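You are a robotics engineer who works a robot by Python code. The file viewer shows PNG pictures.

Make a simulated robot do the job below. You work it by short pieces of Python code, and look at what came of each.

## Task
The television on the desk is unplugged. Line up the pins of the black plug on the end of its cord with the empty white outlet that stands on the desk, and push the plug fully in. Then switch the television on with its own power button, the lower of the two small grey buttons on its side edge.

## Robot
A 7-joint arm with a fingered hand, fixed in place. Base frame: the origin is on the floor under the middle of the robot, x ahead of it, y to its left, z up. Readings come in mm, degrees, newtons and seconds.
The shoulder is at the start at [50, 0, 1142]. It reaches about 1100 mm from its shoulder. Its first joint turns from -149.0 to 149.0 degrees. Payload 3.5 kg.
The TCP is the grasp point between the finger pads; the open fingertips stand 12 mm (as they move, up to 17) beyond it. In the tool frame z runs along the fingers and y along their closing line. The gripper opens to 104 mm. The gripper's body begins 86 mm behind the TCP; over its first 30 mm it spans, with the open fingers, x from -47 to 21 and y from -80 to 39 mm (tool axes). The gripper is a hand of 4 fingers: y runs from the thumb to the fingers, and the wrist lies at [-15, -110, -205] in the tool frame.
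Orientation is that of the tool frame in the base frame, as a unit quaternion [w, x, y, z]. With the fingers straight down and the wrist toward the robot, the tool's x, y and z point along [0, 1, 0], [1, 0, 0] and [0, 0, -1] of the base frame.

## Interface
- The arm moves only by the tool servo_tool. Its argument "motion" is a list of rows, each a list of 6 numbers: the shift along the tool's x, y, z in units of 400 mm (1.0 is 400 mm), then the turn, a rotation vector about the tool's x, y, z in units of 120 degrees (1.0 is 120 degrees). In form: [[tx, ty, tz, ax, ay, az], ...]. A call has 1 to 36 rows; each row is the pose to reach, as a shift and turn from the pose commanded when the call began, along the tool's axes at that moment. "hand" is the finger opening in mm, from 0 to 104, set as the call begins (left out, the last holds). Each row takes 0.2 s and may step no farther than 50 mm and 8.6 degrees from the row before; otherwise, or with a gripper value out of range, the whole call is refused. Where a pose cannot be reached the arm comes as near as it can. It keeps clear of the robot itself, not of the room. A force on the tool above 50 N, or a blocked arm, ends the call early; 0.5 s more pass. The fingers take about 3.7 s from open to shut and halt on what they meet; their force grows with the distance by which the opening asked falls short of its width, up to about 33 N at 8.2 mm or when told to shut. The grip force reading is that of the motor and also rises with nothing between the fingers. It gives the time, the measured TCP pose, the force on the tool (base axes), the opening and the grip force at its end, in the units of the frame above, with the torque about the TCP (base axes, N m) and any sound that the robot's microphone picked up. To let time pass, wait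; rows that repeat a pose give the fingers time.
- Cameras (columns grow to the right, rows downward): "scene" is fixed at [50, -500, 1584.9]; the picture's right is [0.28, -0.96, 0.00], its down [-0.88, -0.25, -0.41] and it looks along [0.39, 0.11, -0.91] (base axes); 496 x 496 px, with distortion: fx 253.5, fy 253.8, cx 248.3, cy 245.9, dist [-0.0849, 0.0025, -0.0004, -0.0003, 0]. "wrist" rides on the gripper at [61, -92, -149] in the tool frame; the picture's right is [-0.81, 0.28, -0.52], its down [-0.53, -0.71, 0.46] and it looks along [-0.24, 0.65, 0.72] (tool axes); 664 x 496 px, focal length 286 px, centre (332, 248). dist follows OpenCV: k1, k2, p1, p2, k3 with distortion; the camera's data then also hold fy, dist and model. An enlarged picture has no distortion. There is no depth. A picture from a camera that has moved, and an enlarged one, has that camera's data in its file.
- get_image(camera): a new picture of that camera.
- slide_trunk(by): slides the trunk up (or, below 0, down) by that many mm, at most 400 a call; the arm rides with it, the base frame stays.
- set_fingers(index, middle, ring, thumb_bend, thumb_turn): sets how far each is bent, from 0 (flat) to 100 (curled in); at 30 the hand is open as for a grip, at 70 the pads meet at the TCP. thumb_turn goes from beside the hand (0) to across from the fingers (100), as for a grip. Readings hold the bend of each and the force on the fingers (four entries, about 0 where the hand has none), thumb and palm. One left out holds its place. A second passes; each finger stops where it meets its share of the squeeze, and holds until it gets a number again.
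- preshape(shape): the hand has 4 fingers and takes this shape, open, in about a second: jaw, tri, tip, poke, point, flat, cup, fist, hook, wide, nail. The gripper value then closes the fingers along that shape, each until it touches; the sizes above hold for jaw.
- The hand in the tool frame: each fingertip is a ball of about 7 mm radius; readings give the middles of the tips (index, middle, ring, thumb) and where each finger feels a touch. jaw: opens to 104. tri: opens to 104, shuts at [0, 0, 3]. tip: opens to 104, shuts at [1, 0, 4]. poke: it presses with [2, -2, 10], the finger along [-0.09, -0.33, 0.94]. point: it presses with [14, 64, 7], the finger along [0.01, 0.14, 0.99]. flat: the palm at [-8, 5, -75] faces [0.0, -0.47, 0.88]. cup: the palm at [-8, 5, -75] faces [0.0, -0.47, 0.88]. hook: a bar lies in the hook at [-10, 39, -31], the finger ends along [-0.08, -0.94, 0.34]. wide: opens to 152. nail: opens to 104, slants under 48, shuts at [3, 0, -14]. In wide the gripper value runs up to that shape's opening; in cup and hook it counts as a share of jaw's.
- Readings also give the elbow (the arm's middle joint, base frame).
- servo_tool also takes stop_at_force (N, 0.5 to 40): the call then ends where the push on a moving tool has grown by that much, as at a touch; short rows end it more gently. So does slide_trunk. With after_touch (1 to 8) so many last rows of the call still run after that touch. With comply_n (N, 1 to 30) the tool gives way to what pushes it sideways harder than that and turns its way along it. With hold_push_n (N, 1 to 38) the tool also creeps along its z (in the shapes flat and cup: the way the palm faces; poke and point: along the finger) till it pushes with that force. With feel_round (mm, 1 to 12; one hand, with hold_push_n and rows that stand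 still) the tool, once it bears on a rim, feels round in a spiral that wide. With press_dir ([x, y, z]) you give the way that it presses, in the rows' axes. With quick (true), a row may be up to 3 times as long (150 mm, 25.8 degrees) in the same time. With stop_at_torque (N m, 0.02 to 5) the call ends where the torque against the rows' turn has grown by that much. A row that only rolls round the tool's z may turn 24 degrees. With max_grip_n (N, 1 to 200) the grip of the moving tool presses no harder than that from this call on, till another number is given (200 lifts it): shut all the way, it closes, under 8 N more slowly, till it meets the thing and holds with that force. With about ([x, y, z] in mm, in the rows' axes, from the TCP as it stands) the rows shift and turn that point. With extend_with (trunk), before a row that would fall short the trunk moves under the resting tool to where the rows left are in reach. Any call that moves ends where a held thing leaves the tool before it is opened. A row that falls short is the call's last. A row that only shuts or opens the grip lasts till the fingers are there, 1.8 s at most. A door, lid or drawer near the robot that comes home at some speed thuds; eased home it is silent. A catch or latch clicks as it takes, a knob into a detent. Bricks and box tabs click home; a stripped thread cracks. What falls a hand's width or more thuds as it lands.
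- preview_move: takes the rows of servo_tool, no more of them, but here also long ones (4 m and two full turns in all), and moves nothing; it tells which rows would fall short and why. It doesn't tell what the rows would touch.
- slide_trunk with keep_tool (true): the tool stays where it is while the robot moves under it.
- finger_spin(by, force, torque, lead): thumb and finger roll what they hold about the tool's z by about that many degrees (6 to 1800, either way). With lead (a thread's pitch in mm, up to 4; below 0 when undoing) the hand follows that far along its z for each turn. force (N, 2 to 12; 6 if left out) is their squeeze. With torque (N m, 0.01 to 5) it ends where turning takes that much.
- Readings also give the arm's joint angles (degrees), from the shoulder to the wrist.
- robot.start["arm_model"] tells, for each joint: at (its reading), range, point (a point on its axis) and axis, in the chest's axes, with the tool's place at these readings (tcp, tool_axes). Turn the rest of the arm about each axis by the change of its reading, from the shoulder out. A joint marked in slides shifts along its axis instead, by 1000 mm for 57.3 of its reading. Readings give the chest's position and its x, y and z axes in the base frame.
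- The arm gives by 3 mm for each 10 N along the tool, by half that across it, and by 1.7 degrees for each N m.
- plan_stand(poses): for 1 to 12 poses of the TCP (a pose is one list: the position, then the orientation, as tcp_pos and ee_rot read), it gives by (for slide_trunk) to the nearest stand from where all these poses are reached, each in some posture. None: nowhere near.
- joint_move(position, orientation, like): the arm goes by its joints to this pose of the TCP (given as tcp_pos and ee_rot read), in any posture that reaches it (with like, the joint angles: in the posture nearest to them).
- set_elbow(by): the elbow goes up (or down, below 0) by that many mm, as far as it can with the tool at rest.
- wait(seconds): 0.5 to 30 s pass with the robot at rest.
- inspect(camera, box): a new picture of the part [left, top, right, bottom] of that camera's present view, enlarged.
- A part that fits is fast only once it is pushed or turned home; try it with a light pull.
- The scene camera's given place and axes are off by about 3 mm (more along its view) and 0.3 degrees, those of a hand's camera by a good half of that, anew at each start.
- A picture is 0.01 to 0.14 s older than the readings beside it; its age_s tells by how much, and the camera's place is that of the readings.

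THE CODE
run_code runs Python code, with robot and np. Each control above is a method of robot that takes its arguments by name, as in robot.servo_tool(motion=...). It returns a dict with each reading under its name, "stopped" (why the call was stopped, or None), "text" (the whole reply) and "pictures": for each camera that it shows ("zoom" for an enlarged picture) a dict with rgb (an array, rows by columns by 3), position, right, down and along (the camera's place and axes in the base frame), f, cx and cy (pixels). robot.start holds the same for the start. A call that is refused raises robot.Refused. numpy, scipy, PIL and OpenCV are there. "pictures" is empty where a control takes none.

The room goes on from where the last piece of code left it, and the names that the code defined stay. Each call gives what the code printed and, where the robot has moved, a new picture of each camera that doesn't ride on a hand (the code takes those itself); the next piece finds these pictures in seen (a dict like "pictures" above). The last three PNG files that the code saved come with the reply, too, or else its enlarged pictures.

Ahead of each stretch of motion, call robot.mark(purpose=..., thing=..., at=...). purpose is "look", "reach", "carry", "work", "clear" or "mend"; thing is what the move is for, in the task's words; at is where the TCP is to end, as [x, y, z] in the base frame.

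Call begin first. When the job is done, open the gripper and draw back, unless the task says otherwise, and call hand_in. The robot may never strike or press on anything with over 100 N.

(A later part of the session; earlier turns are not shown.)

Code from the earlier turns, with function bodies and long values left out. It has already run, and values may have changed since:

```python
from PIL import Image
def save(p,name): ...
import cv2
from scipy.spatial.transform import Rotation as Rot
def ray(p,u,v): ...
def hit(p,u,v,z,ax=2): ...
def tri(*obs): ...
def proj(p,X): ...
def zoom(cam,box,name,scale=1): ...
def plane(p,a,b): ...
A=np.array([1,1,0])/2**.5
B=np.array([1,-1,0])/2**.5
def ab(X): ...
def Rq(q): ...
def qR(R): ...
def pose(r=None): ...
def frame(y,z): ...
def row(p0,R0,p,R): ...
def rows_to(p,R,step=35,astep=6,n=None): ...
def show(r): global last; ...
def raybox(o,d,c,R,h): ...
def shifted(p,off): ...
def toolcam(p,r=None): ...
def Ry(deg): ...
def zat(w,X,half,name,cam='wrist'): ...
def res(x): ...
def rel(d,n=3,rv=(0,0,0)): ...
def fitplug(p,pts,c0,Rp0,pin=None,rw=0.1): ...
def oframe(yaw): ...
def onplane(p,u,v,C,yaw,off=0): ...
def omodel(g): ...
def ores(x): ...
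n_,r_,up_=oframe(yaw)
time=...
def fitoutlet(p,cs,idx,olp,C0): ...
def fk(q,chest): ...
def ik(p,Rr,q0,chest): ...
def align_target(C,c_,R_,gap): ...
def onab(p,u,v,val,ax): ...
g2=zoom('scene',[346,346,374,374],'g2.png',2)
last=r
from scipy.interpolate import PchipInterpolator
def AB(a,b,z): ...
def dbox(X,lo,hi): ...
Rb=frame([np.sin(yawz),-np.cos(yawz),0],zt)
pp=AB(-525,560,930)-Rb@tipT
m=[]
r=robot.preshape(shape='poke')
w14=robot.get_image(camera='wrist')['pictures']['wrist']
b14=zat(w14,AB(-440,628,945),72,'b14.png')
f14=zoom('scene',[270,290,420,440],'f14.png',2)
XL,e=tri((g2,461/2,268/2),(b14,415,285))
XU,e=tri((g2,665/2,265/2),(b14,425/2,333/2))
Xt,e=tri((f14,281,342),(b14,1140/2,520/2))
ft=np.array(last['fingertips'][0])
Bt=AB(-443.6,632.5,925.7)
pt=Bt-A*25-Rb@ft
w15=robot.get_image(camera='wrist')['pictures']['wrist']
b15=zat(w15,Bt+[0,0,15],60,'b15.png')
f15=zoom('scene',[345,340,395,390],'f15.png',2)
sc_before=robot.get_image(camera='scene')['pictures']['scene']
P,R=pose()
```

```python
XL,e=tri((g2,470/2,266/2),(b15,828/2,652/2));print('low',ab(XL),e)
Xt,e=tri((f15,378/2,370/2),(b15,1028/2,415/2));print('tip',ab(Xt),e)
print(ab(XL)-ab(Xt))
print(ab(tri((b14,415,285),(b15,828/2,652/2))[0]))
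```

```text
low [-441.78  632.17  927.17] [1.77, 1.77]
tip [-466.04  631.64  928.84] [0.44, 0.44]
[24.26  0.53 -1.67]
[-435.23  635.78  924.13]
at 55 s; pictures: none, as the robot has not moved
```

```python
P,R=pose();lat=1.0*B-1.8*up_
adv=[6,12,15,18,20.5,23,25.5,28,30.5,33]
m=[row(P,R,P+lat+A*d,R) for d in adv]+[row(P,R,P+lat+A*(33-d),R) for d in (10,20,28)]
robot.mark(purpose='work',thing="television's power button",at=[float(v) for v in P+lat+A*22])
show(robot.servo_tool(motion=m,stop_at_force=8,after_touch=3))
print(last['text'])
w16=robot.get_image(camera='wrist')['pictures']['wrist'];save(w16,'w16.png')
sc_after=robot.get_image(camera='scene')['pictures']['scene']
f16=zoom('scene',[190,40,496,440],'f16.png',2)
b16=zat(w16,Bt+[0,0,15],70,'b16.png')
```

```text
stopped None
time 59.2
tcp_pos [112.6, -782.3, 921.2]
ee_rot [-0.172, 0.692, 0.173, 0.679]
force [-0.7, 0.5, 0.0]
moment [-0.01, -0.04, 0.0]
grip_width 0.0
grasp_force 0.1
bend [71.0, 93.0, 95.0, 100.0, 100.0]
finger forces [0.0, 0.0, 0.1, 0.0, 0.1, 0.1]
fingertips [[2.6, 0.7, 2.6], [-8.8, -4.7, -46.9], [-25.4, -7.3, -56.1], [5.8, -3.3, -40.7]]
joint angles [102.3, 90.0, 11.4, 11.4, 89.0, -93.5, -0.6]
* joints allow a turn about the tool's z of [70.0, -60.0]
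* a touch in row 10; it went on from row 11 
* heard click
time: 59.2
tcp_pos: [112.6, -782.3, 921.2]
ee_rot: [-0.172, 0.692, 0.173, 0.679]
force: [-0.7, 0.5, 0.0]
moment: [-0.01, -0.04, 0.0]
grip_width: 0.0
grasp_force: 0.1
shape: poke
bend: [71.0, 93.0, 95.0, 100.0, 100.0]
finger forces: [0.0, 0.0, 0.1, 0.0, 0.1, 0.1]
fingertips: [[2.6, 0.7, 2.6], [-8.8, -4.7, -46.9], [-25.4, -7.3, -56.1], [5.8, -3.3, -40.7]]
joint angles: [102.3, 90.0, 11.4, 11.4, 89.0, -93.5, -0.6]
elbow: [-99.0, -681.4, 911.9]
joints allow a turn about the tool's z of: [70.0, -60.0]
a touch in row 10; it went on from row 11
trunk travel left (down, up): [-397.0, 313.0]
chest position: [-1.7, -1.3, 911.9]
chest axes: [[1.0, 0.0, 0.0013], [0.0, 1.0, 0.0008], [-0.0013, -0.0008, 1.0]]
heard: click
at 59 s; pictures: scene, w16.png, f16.png, b16.png
```

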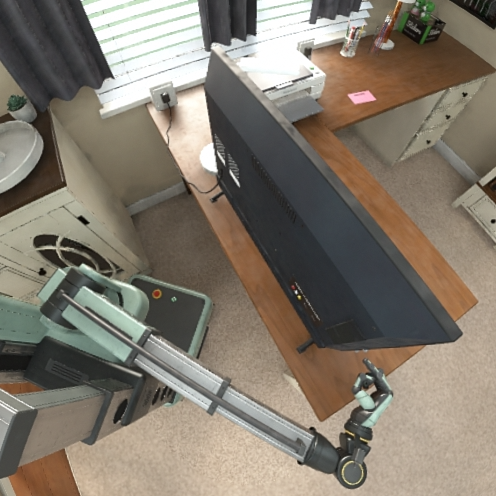

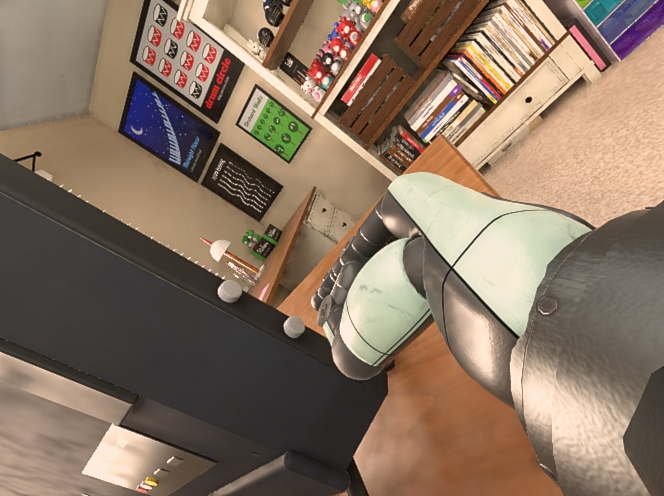

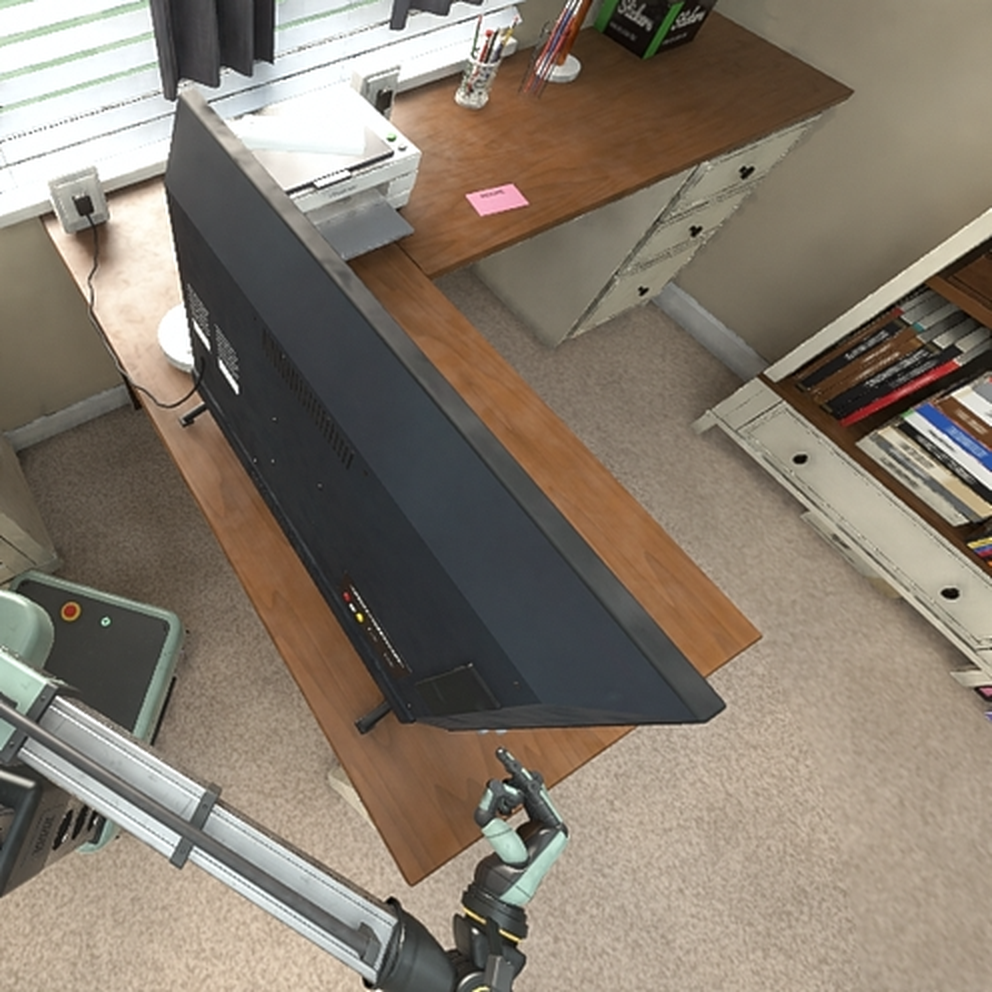

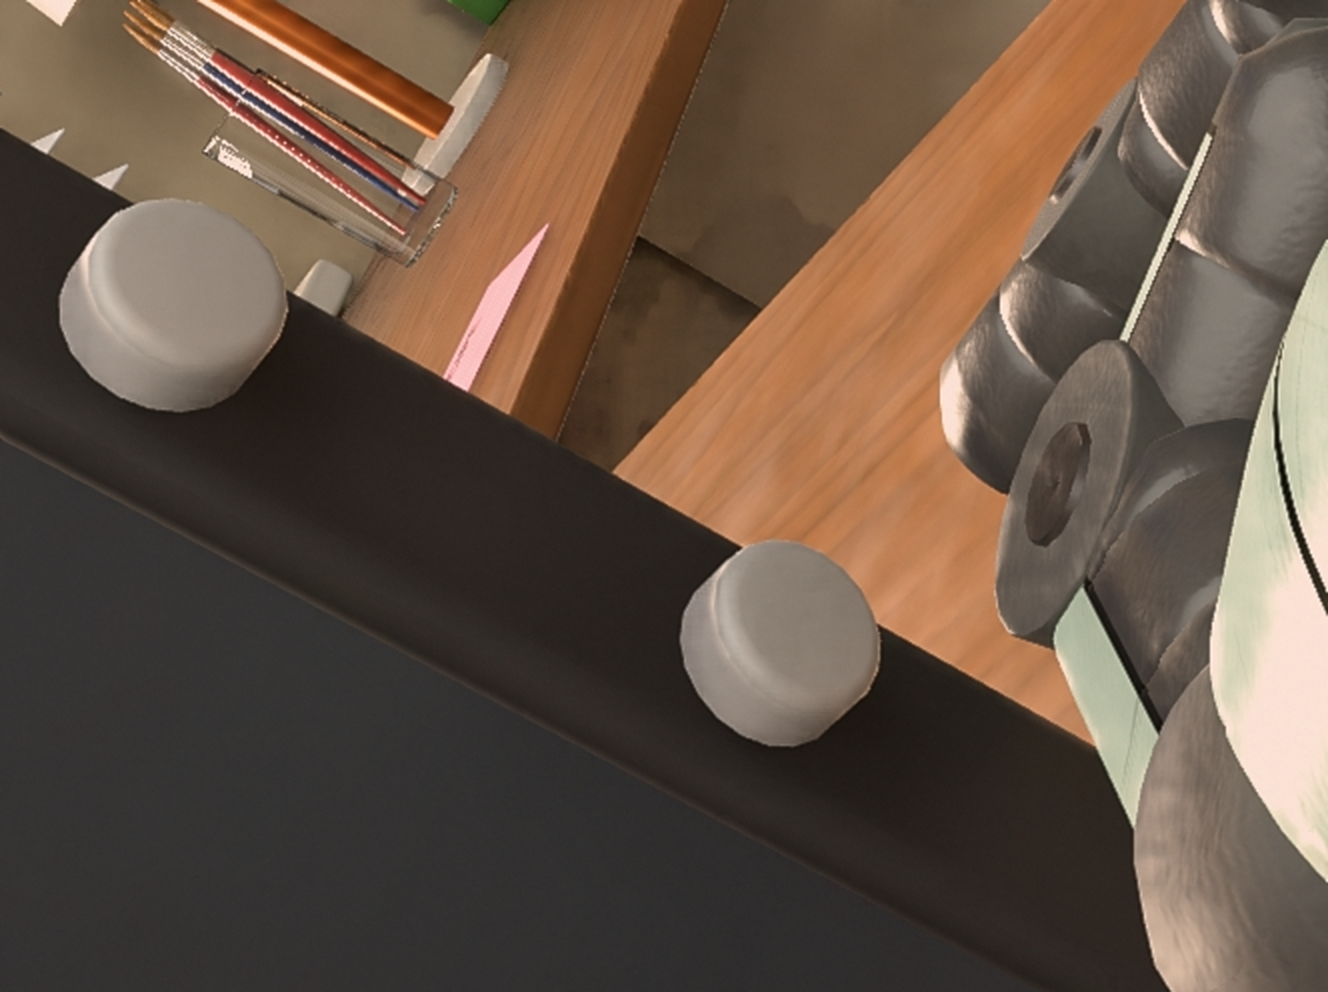

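```python
time.sleep(2)
sa=np.mean([robot.get_image(camera='scene')['pictures']['scene']['rgb'].astype(float) for _ in range(3)],0)
sb=sc_before['rgb'].astype(float)
d=cv2.GaussianBlur(sa,(0,0),2)-cv2.GaussianBlur(sb,(0,0),2)
print(d.mean((0,1)))
Image.fromarray(np.clip(128+8*d,0,255).astype(np.uint8)).resize((992,992)).save('d.png')
h1=zoom('wrist',[100,0,420,240],'h1.png',2)
h2=zoom('scene',[290,120,490,330],'h2.png',2)
```

```text
[-0.25 -0.02  0.12]
at 59 s; pictures: d.png, h1.png, h2.png
```

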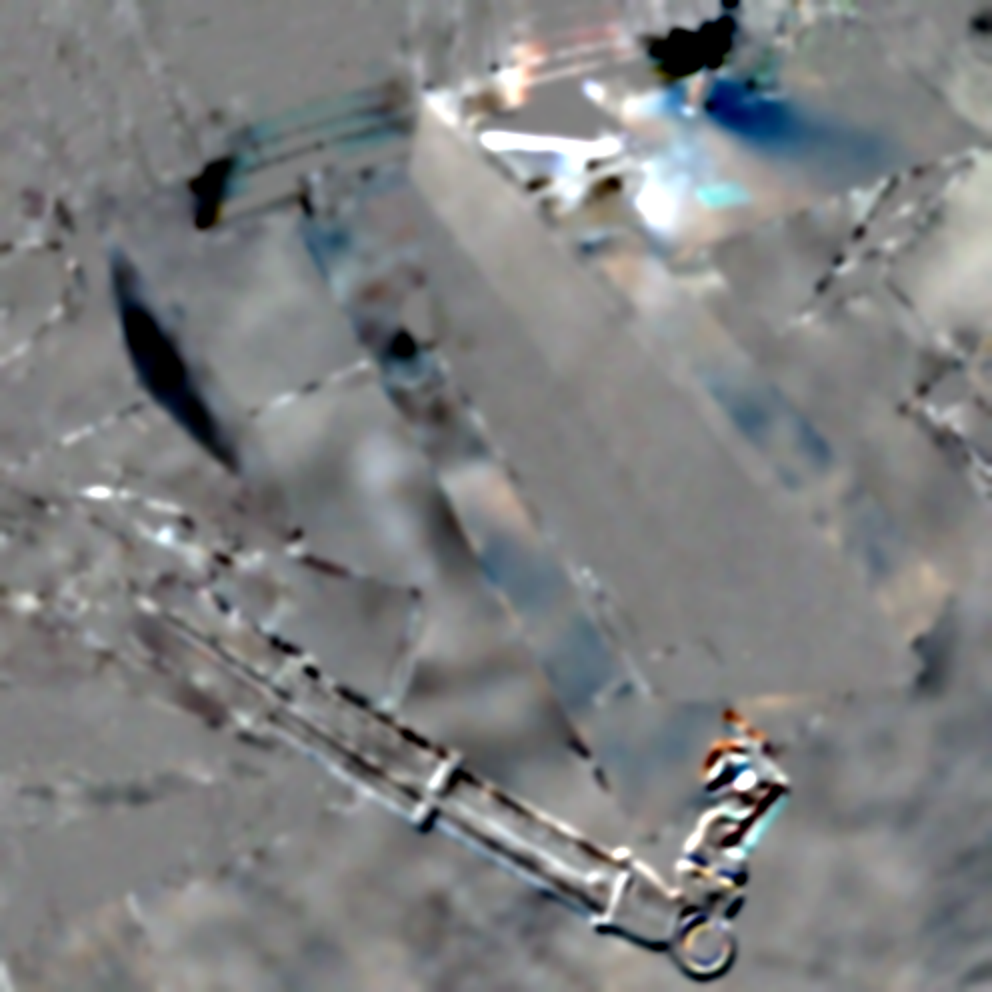

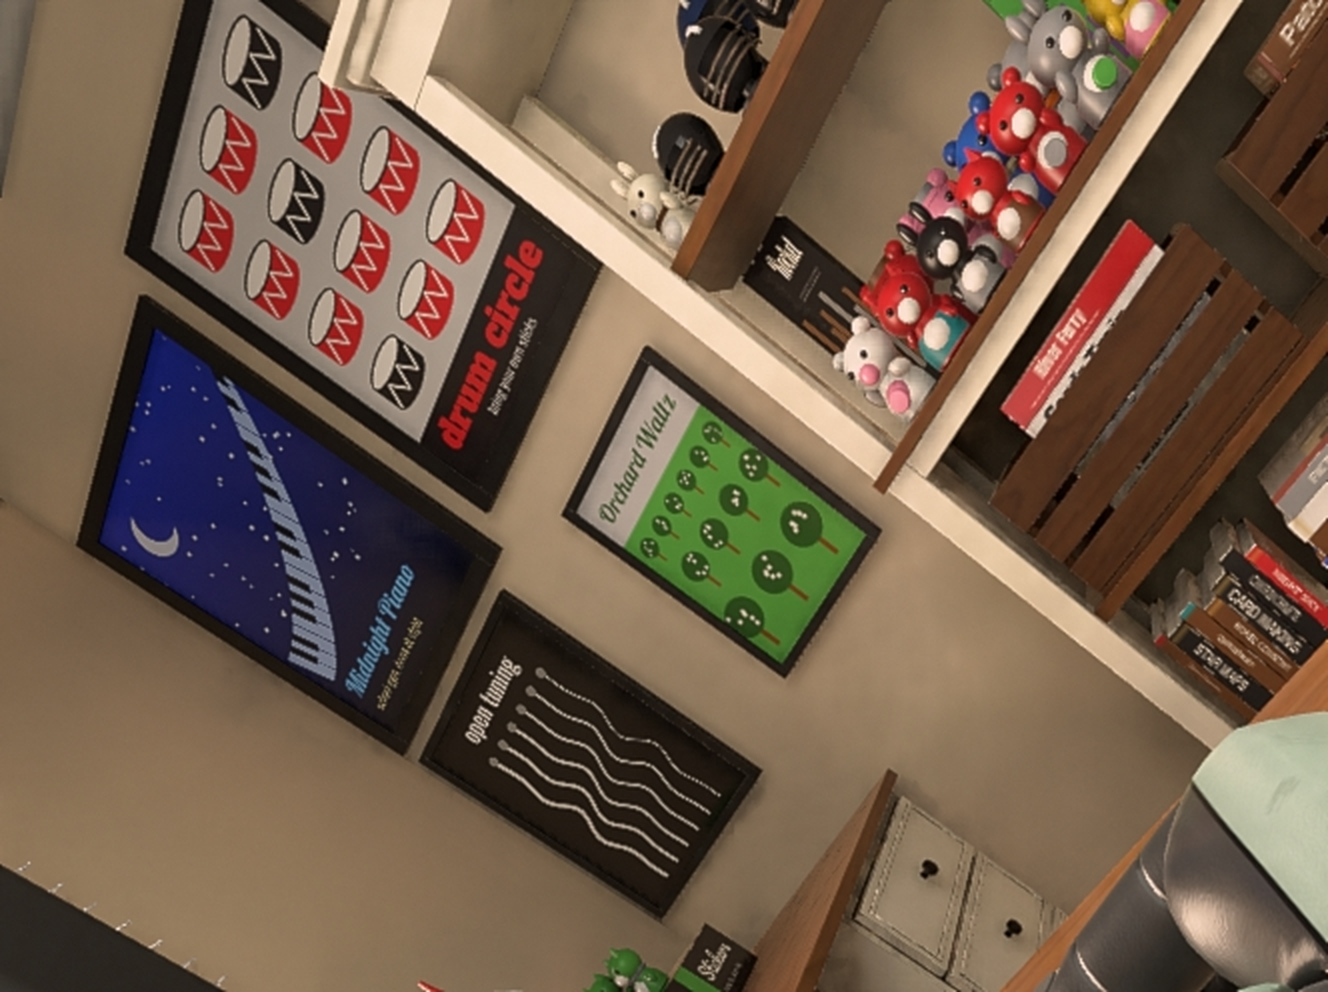

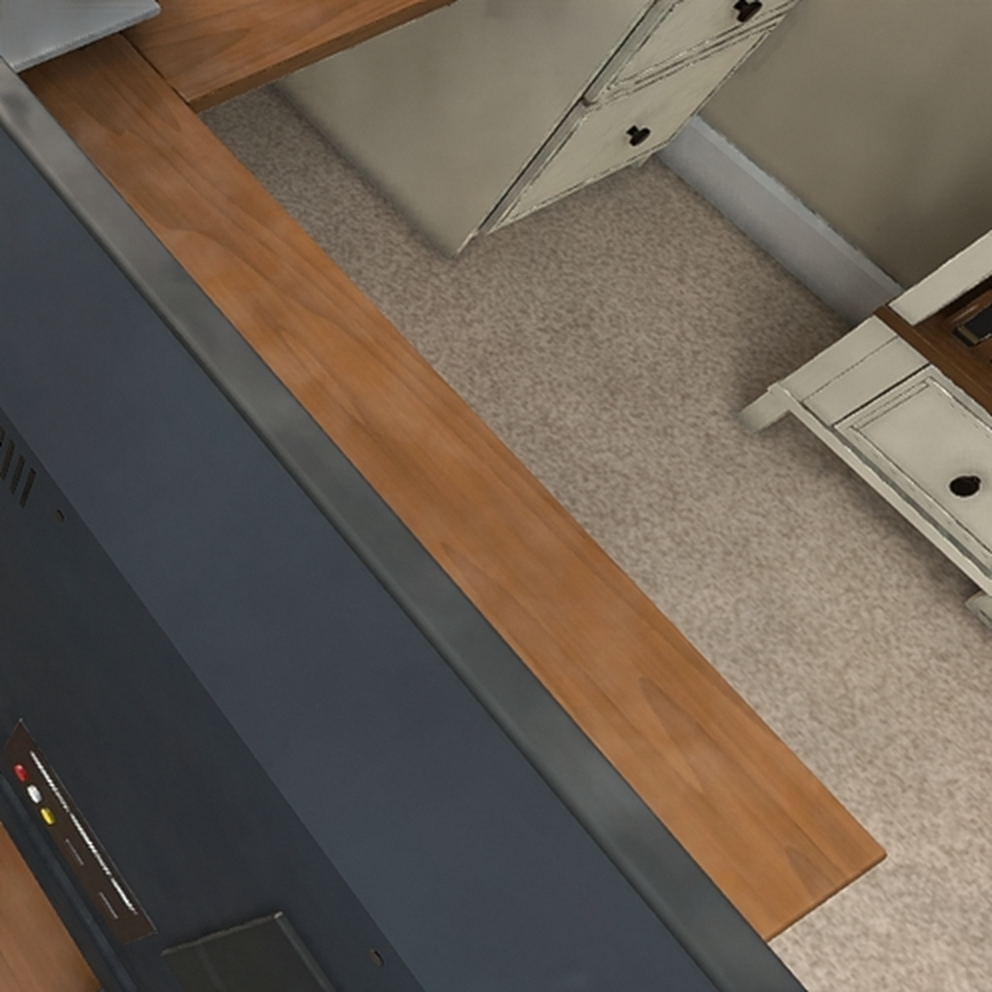

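```python
ch=np.array(last['chest position']);q0=np.array(last['joint angles']);Pf,Rf=fk(q0,ch)
tc=toolcam(w16)
mask=np.zeros((496,664),np.uint8);cv2.fillPoly(mask,[np.array([(300,290),(320,235),(385,175),(410,165),(590,215),(664,200),(664,496),(535,496),(500,410),(430,340),(355,390),(280,425),(270,380)])],1)
scr=np.array([AB(a,642,z) for a in np.linspace(-400,250,6) for z in np.linspace(870,1220,6)])
hp2=np.array([[x_,y_,z_] for x_ in(-47,24) for y_ in(-68,74) for z_ in(-40,11)]+[[x_,y_,-110] for x_ in(-47,21) for y_ in(-80,39)]+[[85,-92,-160]],float)
TVB=[([-450,615,815],[300,650,1275]),([-425,570,780],[300,650,1275]),([-400,515,780],[-350,750,830]),([-580,480,0],[900,1165,782])]
def clear(q):
    p,Rk=fk(q,ch);wr=p+Rk@np.array([-15,-110,-205]);sh=ch+[50,0,0]
    pts=np.array([ab(x_) for x_ in list(p+hp2@Rk.T)+[wr]+[sh+(wr-sh)*t for t in np.linspace(.55,.95,12)]])
    rad=np.r_[np.zeros(len(hp2)),65,np.full(12,48)]
    return min((np.linalg.norm(np.maximum(0,np.maximum(np.array(lo)-pts,pts-np.array(hi))),axis=1)-rad).min() for lo,hi in TVB)
def vis(q):
    p,Rk=fk(q,ch);c=p+Rk@tc['position'];d=(scr-c)@Rk;zz=d@tc['along'];u=332+286*(d@tc['right'])/zz;v=248+286*(d@tc['down'])/zz
    ok=(zz>0)&(u>0)&(u<663)&(v>0)&(v<495);ok[ok]&=mask[v[ok].astype(int),u[ok].astype(int)]==0
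    return ok.mean(),ab(c),p,Rk
rng=np.random.default_rng(0);res_=[]
for _ in range(25000):
    s_=rng.uniform(12.8,13.75);q=np.array([rng.uniform(86,96),rng.uniform(89,100),s_,s_,rng.uniform(60,140),rng.uniform(-112,-75),rng.uniform(-100,100)])
    f,c,p,Rk=vis(q)
    if f>.35 and c[1]>668:
        cl=clear(q)
        if cl>35: res_.append((np.linalg.norm(p-Pf)+3*np.degrees(Rot.from_matrix(Rk@Rf.T).magnitude()),f,cl,q,c,ab(p)))
res_.sort(key=lambda t:t[0]);print(len(res_))
for t in res_[:10]: print(round(t[0]),round(t[1],2),round(t[2]),t[3].round(1),t[4].round(0),t[5].round(0))
res_.sort(key=lambda t:-t[2])
for t in res_[:6]: print(round(t[0]),round(t[1],2),round(t[2]),t[3].round(1),t[4].round(0),t[5].round(0))
```

```text
61
342 0.36 38 [ 95.2  91.3  13.3  13.3  85.6 -93.5  70.8] [-639.  676.  974.] [-473.  760.  952.]
361 0.53 40 [ 92.8  90.6  13.7  13.7  98.7 -94.5  64.9] [-625.  703.  981.] [-454.  777.  993.]
371 0.42 46 [ 95.9  97.1  13.5  13.5  68.8 -97.5  84.3] [-646.  678. 1031.] [-485.  750.  969.]
373 0.39 49 [ 95.9  93.3  13.4  13.4  81.6 -95.2  82.8] [-650.  676.  987.] [-484.  756.  965.]
377 0.39 39 [ 95.2  95.1  13.1  13.1  79.6 -93.4  82.4] [-636.  676. 1014.] [-473.  760.  983.]
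379 0.39 43 [ 94.4  95.9  13.6  13.6  80.  -95.1  78.1] [-633.  695. 1032.] [-466.  771.  997.]
381 0.56 38 [ 95.9  95.3  13.7  13.7  90.4 -95.3  77.1] [-653.  674. 1037.] [-485.  754. 1031.]
382 0.5 42 [ 93.   90.   13.6  13.6  96.7 -94.4  73.4] [-627.  705.  961.] [-456.  779.  977.]
383 0.36 36 [ 92.5  98.6  13.5  13.5  70.9 -96.6  76.8] [-597.  712. 1066.] [-435.  777. 1000.]
384 0.5 37 [ 92.6  94.3  13.7  13.7  92.1 -95.3  70.4] [-616.  710. 1029.] [-443.  780. 1022.]
419 0.44 60 [ 95.5  93.9  13.5  13.5  90.9 -93.1  89.4] [-655.  680.  999.] [-490.  766. 1010.]
406 0.36 59 [ 95.7  96.5  13.5  13.5  66.8 -96.7  94.7] [-654.  681. 1007.] [-493.  758.  950.]
439 0.36 56 [ 94.6  92.1  13.7  13.7  82.5 -96.   97.4] [-650.  702.  949.] [-481.  780.  947.]
433 0.36 52 [ 93.8  90.4  13.3  13.3  97.7 -90.8  89.8] [-640.  696.  947.] [-478.  781.  985.]
423 0.39 50 [ 94.4  94.1  13.6  13.6  82.  -99.1  94.6] [-637.  702.  984.] [-463.  769.  975.]
454 0.36 50 [ 93.9  94.2  13.7  13.7 108.7 -91.7  82.3] [-651.  691. 1029.] [-489.  765. 1085.]
at 59 s; pictures: none, as the robot has not moved
```

```python
for qq in ([94.5,93.5,13.6,13.6,90,-90,80],[95,93.5,13.7,13.7,92,-91,80],[95,93,13.7,13.7,95,-92,82],[94.5,93,13.7,13.7,95,-89,72]):
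    qq=np.array(qq,float);f,c,p,Rk=vis(qq);print(qq,f,c,ab(p),clear(qq))
qf=np.array([95,93.5,13.7,13.7,92,-91,80.])
sp=PchipInterpolator([0,.4,1],np.array([q0,[102,91.3,13.0,13.0,90,-91.5,20],qf]))
m=[];N=14
for i in range(1,N+1):
    t=i/N;s_=0.5*t+0.5*(3*t*t-2*t**3);q=sp(s_);p,Rk=fk(q,ch);m.append(row(Pf,Rf,p,Rk));print(q.round(1),ab(p).round(0),round(clear(q)))
print(robot.preview_move(motion=m)['text'])
```

```text
[ 94.5  93.5  13.6  13.6  90.  -90.   80. ] 0.3055555555555556 [-648.71  691.31 1003.25] [-486.11  782.56 1003.03] 60.482838199317385
[ 95.   93.5  13.7  13.7  92.  -91.   80. ] 0.3888888888888889 [-656.2   686.91 1005.36] [-492.68  776.33 1011.  ] 62.805688514999254
[ 95.   93.   13.7  13.7  95.  -92.   82. ] 0.4444444444444444 [-657.16  687.14  997.51] [-492.43  772.76 1014.79] 61.81168807433779
[ 94.5  93.   13.7  13.7  95.  -89.   72. ] 0.25 [-651.37  686.76 1009.32] [-490.35  780.52 1016.2 ] 59.81419909195987
[102.3  90.1  11.6  11.6  89.1 -93.2   0.9] [-481.  638.  926.] 26
[102.3  90.3  11.9  11.9  89.2 -92.8   3.1] [-491.  644.  930.] 33
[102.2  90.5  12.2  12.2  89.4 -92.4   6.2] [-501.  652.  935.] 31
[102.2  90.8  12.5  12.5  89.6 -92.   10.3] [-512.  661.  942.] 32
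[102.1  91.   12.8  12.8  89.8 -91.7  15.1] [-522.  669.  949.] 35
[102.   91.3  13.   13.   90.  -91.5  20.7] [-529.  675.  958.] 38
[101.6  91.6  13.2  13.2  90.3 -91.4  27.3] [-533.  684.  966.] 39
[101.   92.   13.3  13.3  90.6 -91.2  34.7] [-533.  695.  975.] 39
[100.1  92.3  13.5  13.5  90.8 -91.2  42.9] [-530.  709.  984.] 37
[ 99.   92.6  13.6  13.6  91.1 -91.1  51.3] [-524.  725.  992.] 34
[ 97.9  92.9  13.6  13.6  91.4 -91.   59.7] [-517.  740.  999.] 36
[ 96.8  93.1  13.7  13.7  91.6 -91.   67.6] [-508.  755. 1004.] 44
[ 95.8  93.3  13.7  13.7  91.8 -91.   74.5] [-500.  767. 1008.] 55
[ 95.   93.5  13.7  13.7  92.  -91.   80. ] [-493.  776. 1011.] 63
would fall short: row 11, 12, 13, 14 (row 11: joint 3, 4 at its end (1 is at the shoulder); short by 13.0 mm and 5.0 degrees; no clear posture reaches the last pose from here; it does with the tool turned by [18.0, -7.0, -23.0] degrees about the base axes; with extend_with the robot looks for a place from which the rows are in reach)
fingertips at the last pose, as now bent (base frame): [[202.0, -900.0, 1012.0], [161.0, -892.0, 982.0], [153.0, -877.0, 975.0], [165.0, -907.0, 989.0]]
at 59 s; pictures: scene
```

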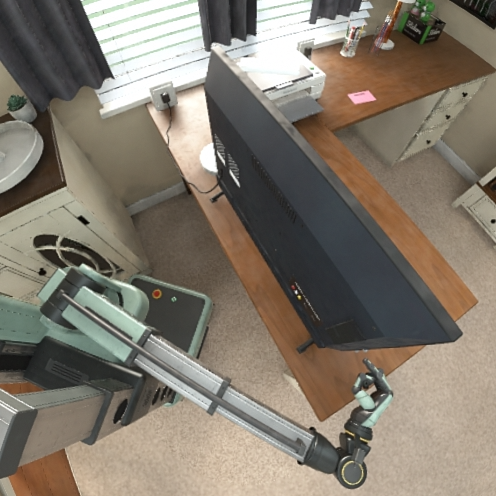

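```python
qf=np.array([94.3,93,13.2,13.2,95,-90,84.]);print(vis(qf)[:2],clear(qf))
sp=PchipInterpolator([0,.4,1],np.array([q0,[102,91.3,12.8,12.8,91,-90.5,20],qf]))
m=[];N=14;cl=[]
for i in range(1,N+1):
    t=i/N;s_=0.5*t+0.5*(3*t*t-2*t**3);q=sp(s_);p,Rk=fk(q,ch);m.append(row(Pf,Rf,p,Rk));cl.append(round(clear(q)))
N=16;m=[]
for i in range(1,N+1):
    t=i/N;s_=0.5*t+0.5*(3*t*t-2*t**3);p,Rk=fk(sp(s_),ch);m.append(row(Pf,Rf,p,Rk))
pv=robot.preview_move(motion=m)['text'];print(cl,pv)
if 'every row is in reach' in pv and min(cl)>20:
    robot.mark(purpose='clear',thing="television's power button",at=[float(v) for v in p])
    show(robot.servo_tool(motion=m))
    time.sleep(0.4)
    w17=robot.get_image(camera='wrist')['pictures']['wrist'];save(w17,'w17.png')
    f17=zoom('scene',[135,75,255,215],'f17.png',2)
```

```text
(np.float64(0.3888888888888889), array([-639.85,  684.47,  993.95])) 50.65100781401024
[25, 33, 31, 30, 32, 34, 34, 31, 28, 23, 25, 35, 48, 51] every row is in reach
fingertips at the last pose, as now bent (base frame): [[211.0, -887.0, 1015.0], [171.0, -878.0, 984.0], [164.0, -862.0, 977.0], [175.0, -892.0, 989.0]]
stopped None
time 63.0
tcp_pos [208.5, -886.6, 1012.6]
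ee_rot [-0.594, 0.326, -0.25, 0.691]
force [-0.4, -0.1, 0.9]
moment [-0.01, 0.01, 0.0]
grip_width 0.0
grasp_force 0.1
bend [71.0, 93.0, 95.0, 100.0, 100.0]
finger forces [0.1, 0.0, 0.1, 0.0, 0.0, 0.1]
fingertips [[2.6, 0.7, 2.6], [-8.8, -4.7, -46.9], [-25.4, -7.3, -56.1], [5.8, -3.3, -40.7]]
joint angles [94.4, 92.9, 13.3, 13.3, 95.0, -90.1, 84.1]
* joints allow a turn about the tool's z of [0.0, -130.0]
at 63 s; pictures: scene, w17.png, f17.png
```

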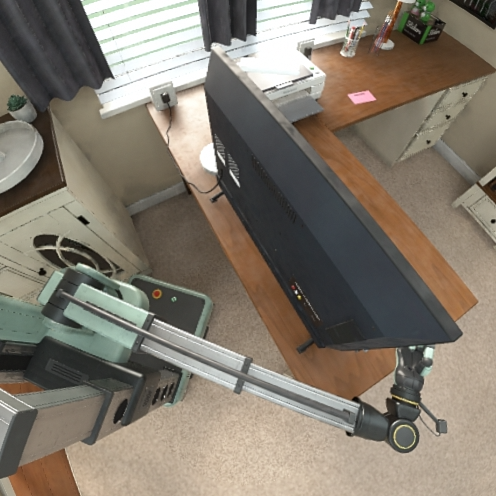

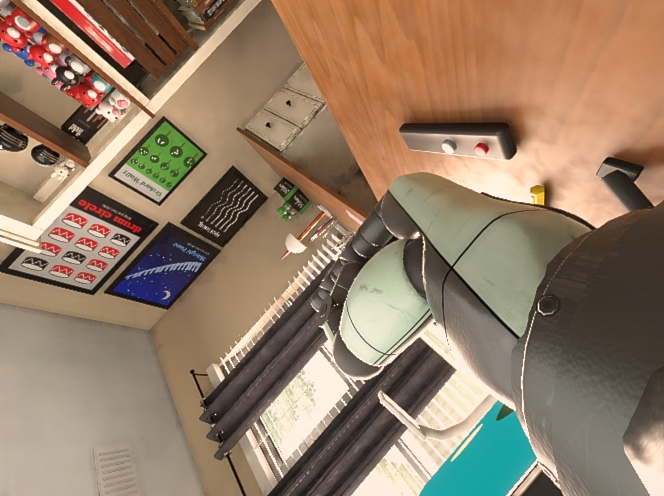

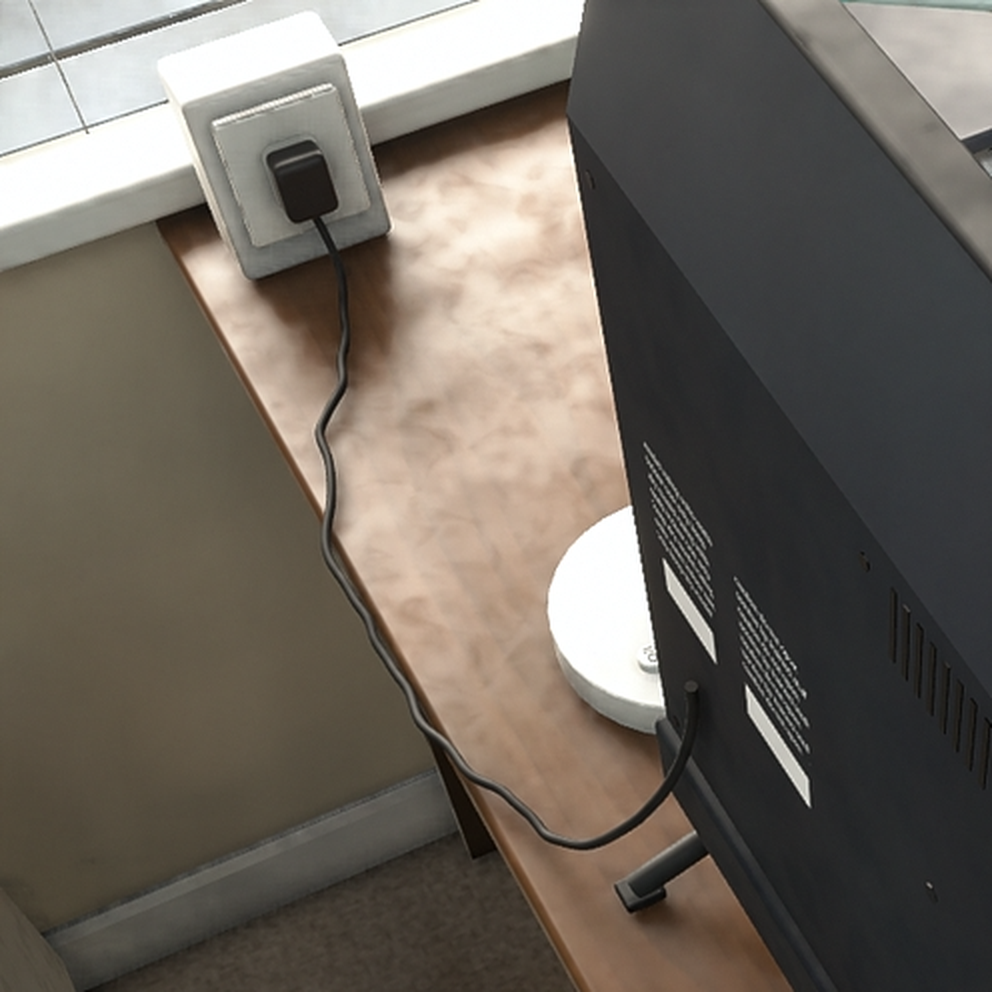

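```python
robot.mark(purpose='clear',thing='television',at=[float(v) for v in last['tcp_pos']])
show(robot.preshape(shape='jaw'))
e1=zoom('wrist',[380,346,580,496],'e1.png')
e2=zoom('scene',[145,78,185,118],'e2.png')
```

```text
stopped None
time 63.9
tcp_pos [208.2, -886.2, 1012.6]
ee_rot [-0.593, 0.325, -0.251, 0.693]
force [0.1, -0.9, 0.1]
moment [0.0, 0.01, -0.06]
grip_width 95.1
grasp_force 0.1
bend [32.0, 34.0, 37.0, 35.0, 97.0]
finger forces [0.0, 0.0, 0.0, 0.0, 0.0, 0.1]
fingertips [[6.2, 54.4, 4.5], [-10.9, 54.0, 5.0], [-26.8, 50.5, 1.5], [0.3, -56.9, 1.7]]
joint angles [94.4, 92.9, 13.3, 13.3, 95.1, -90.0, 84.0]
at 64 s; pictures: scene, e1.png, e2.png
```

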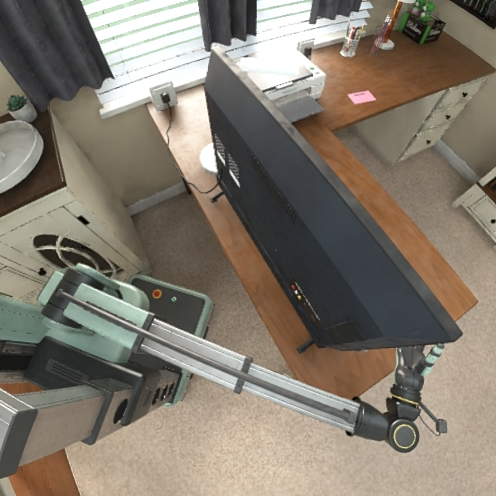

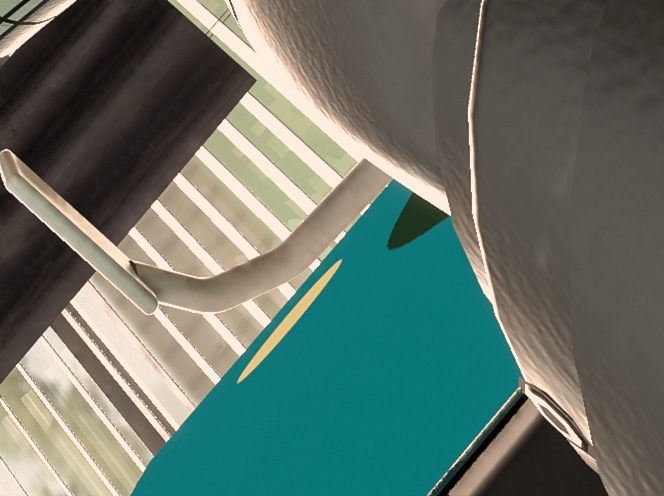

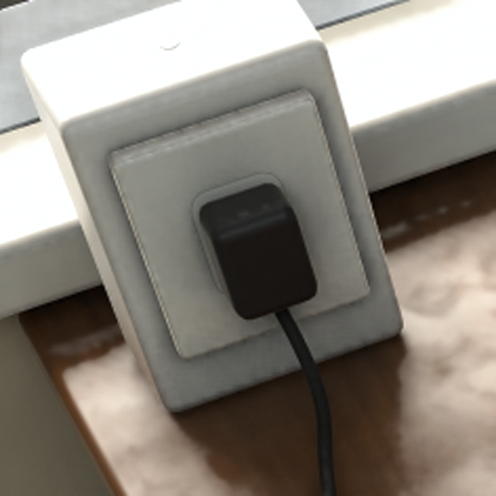

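Request:
hand_in()

```text
Handed in.
```

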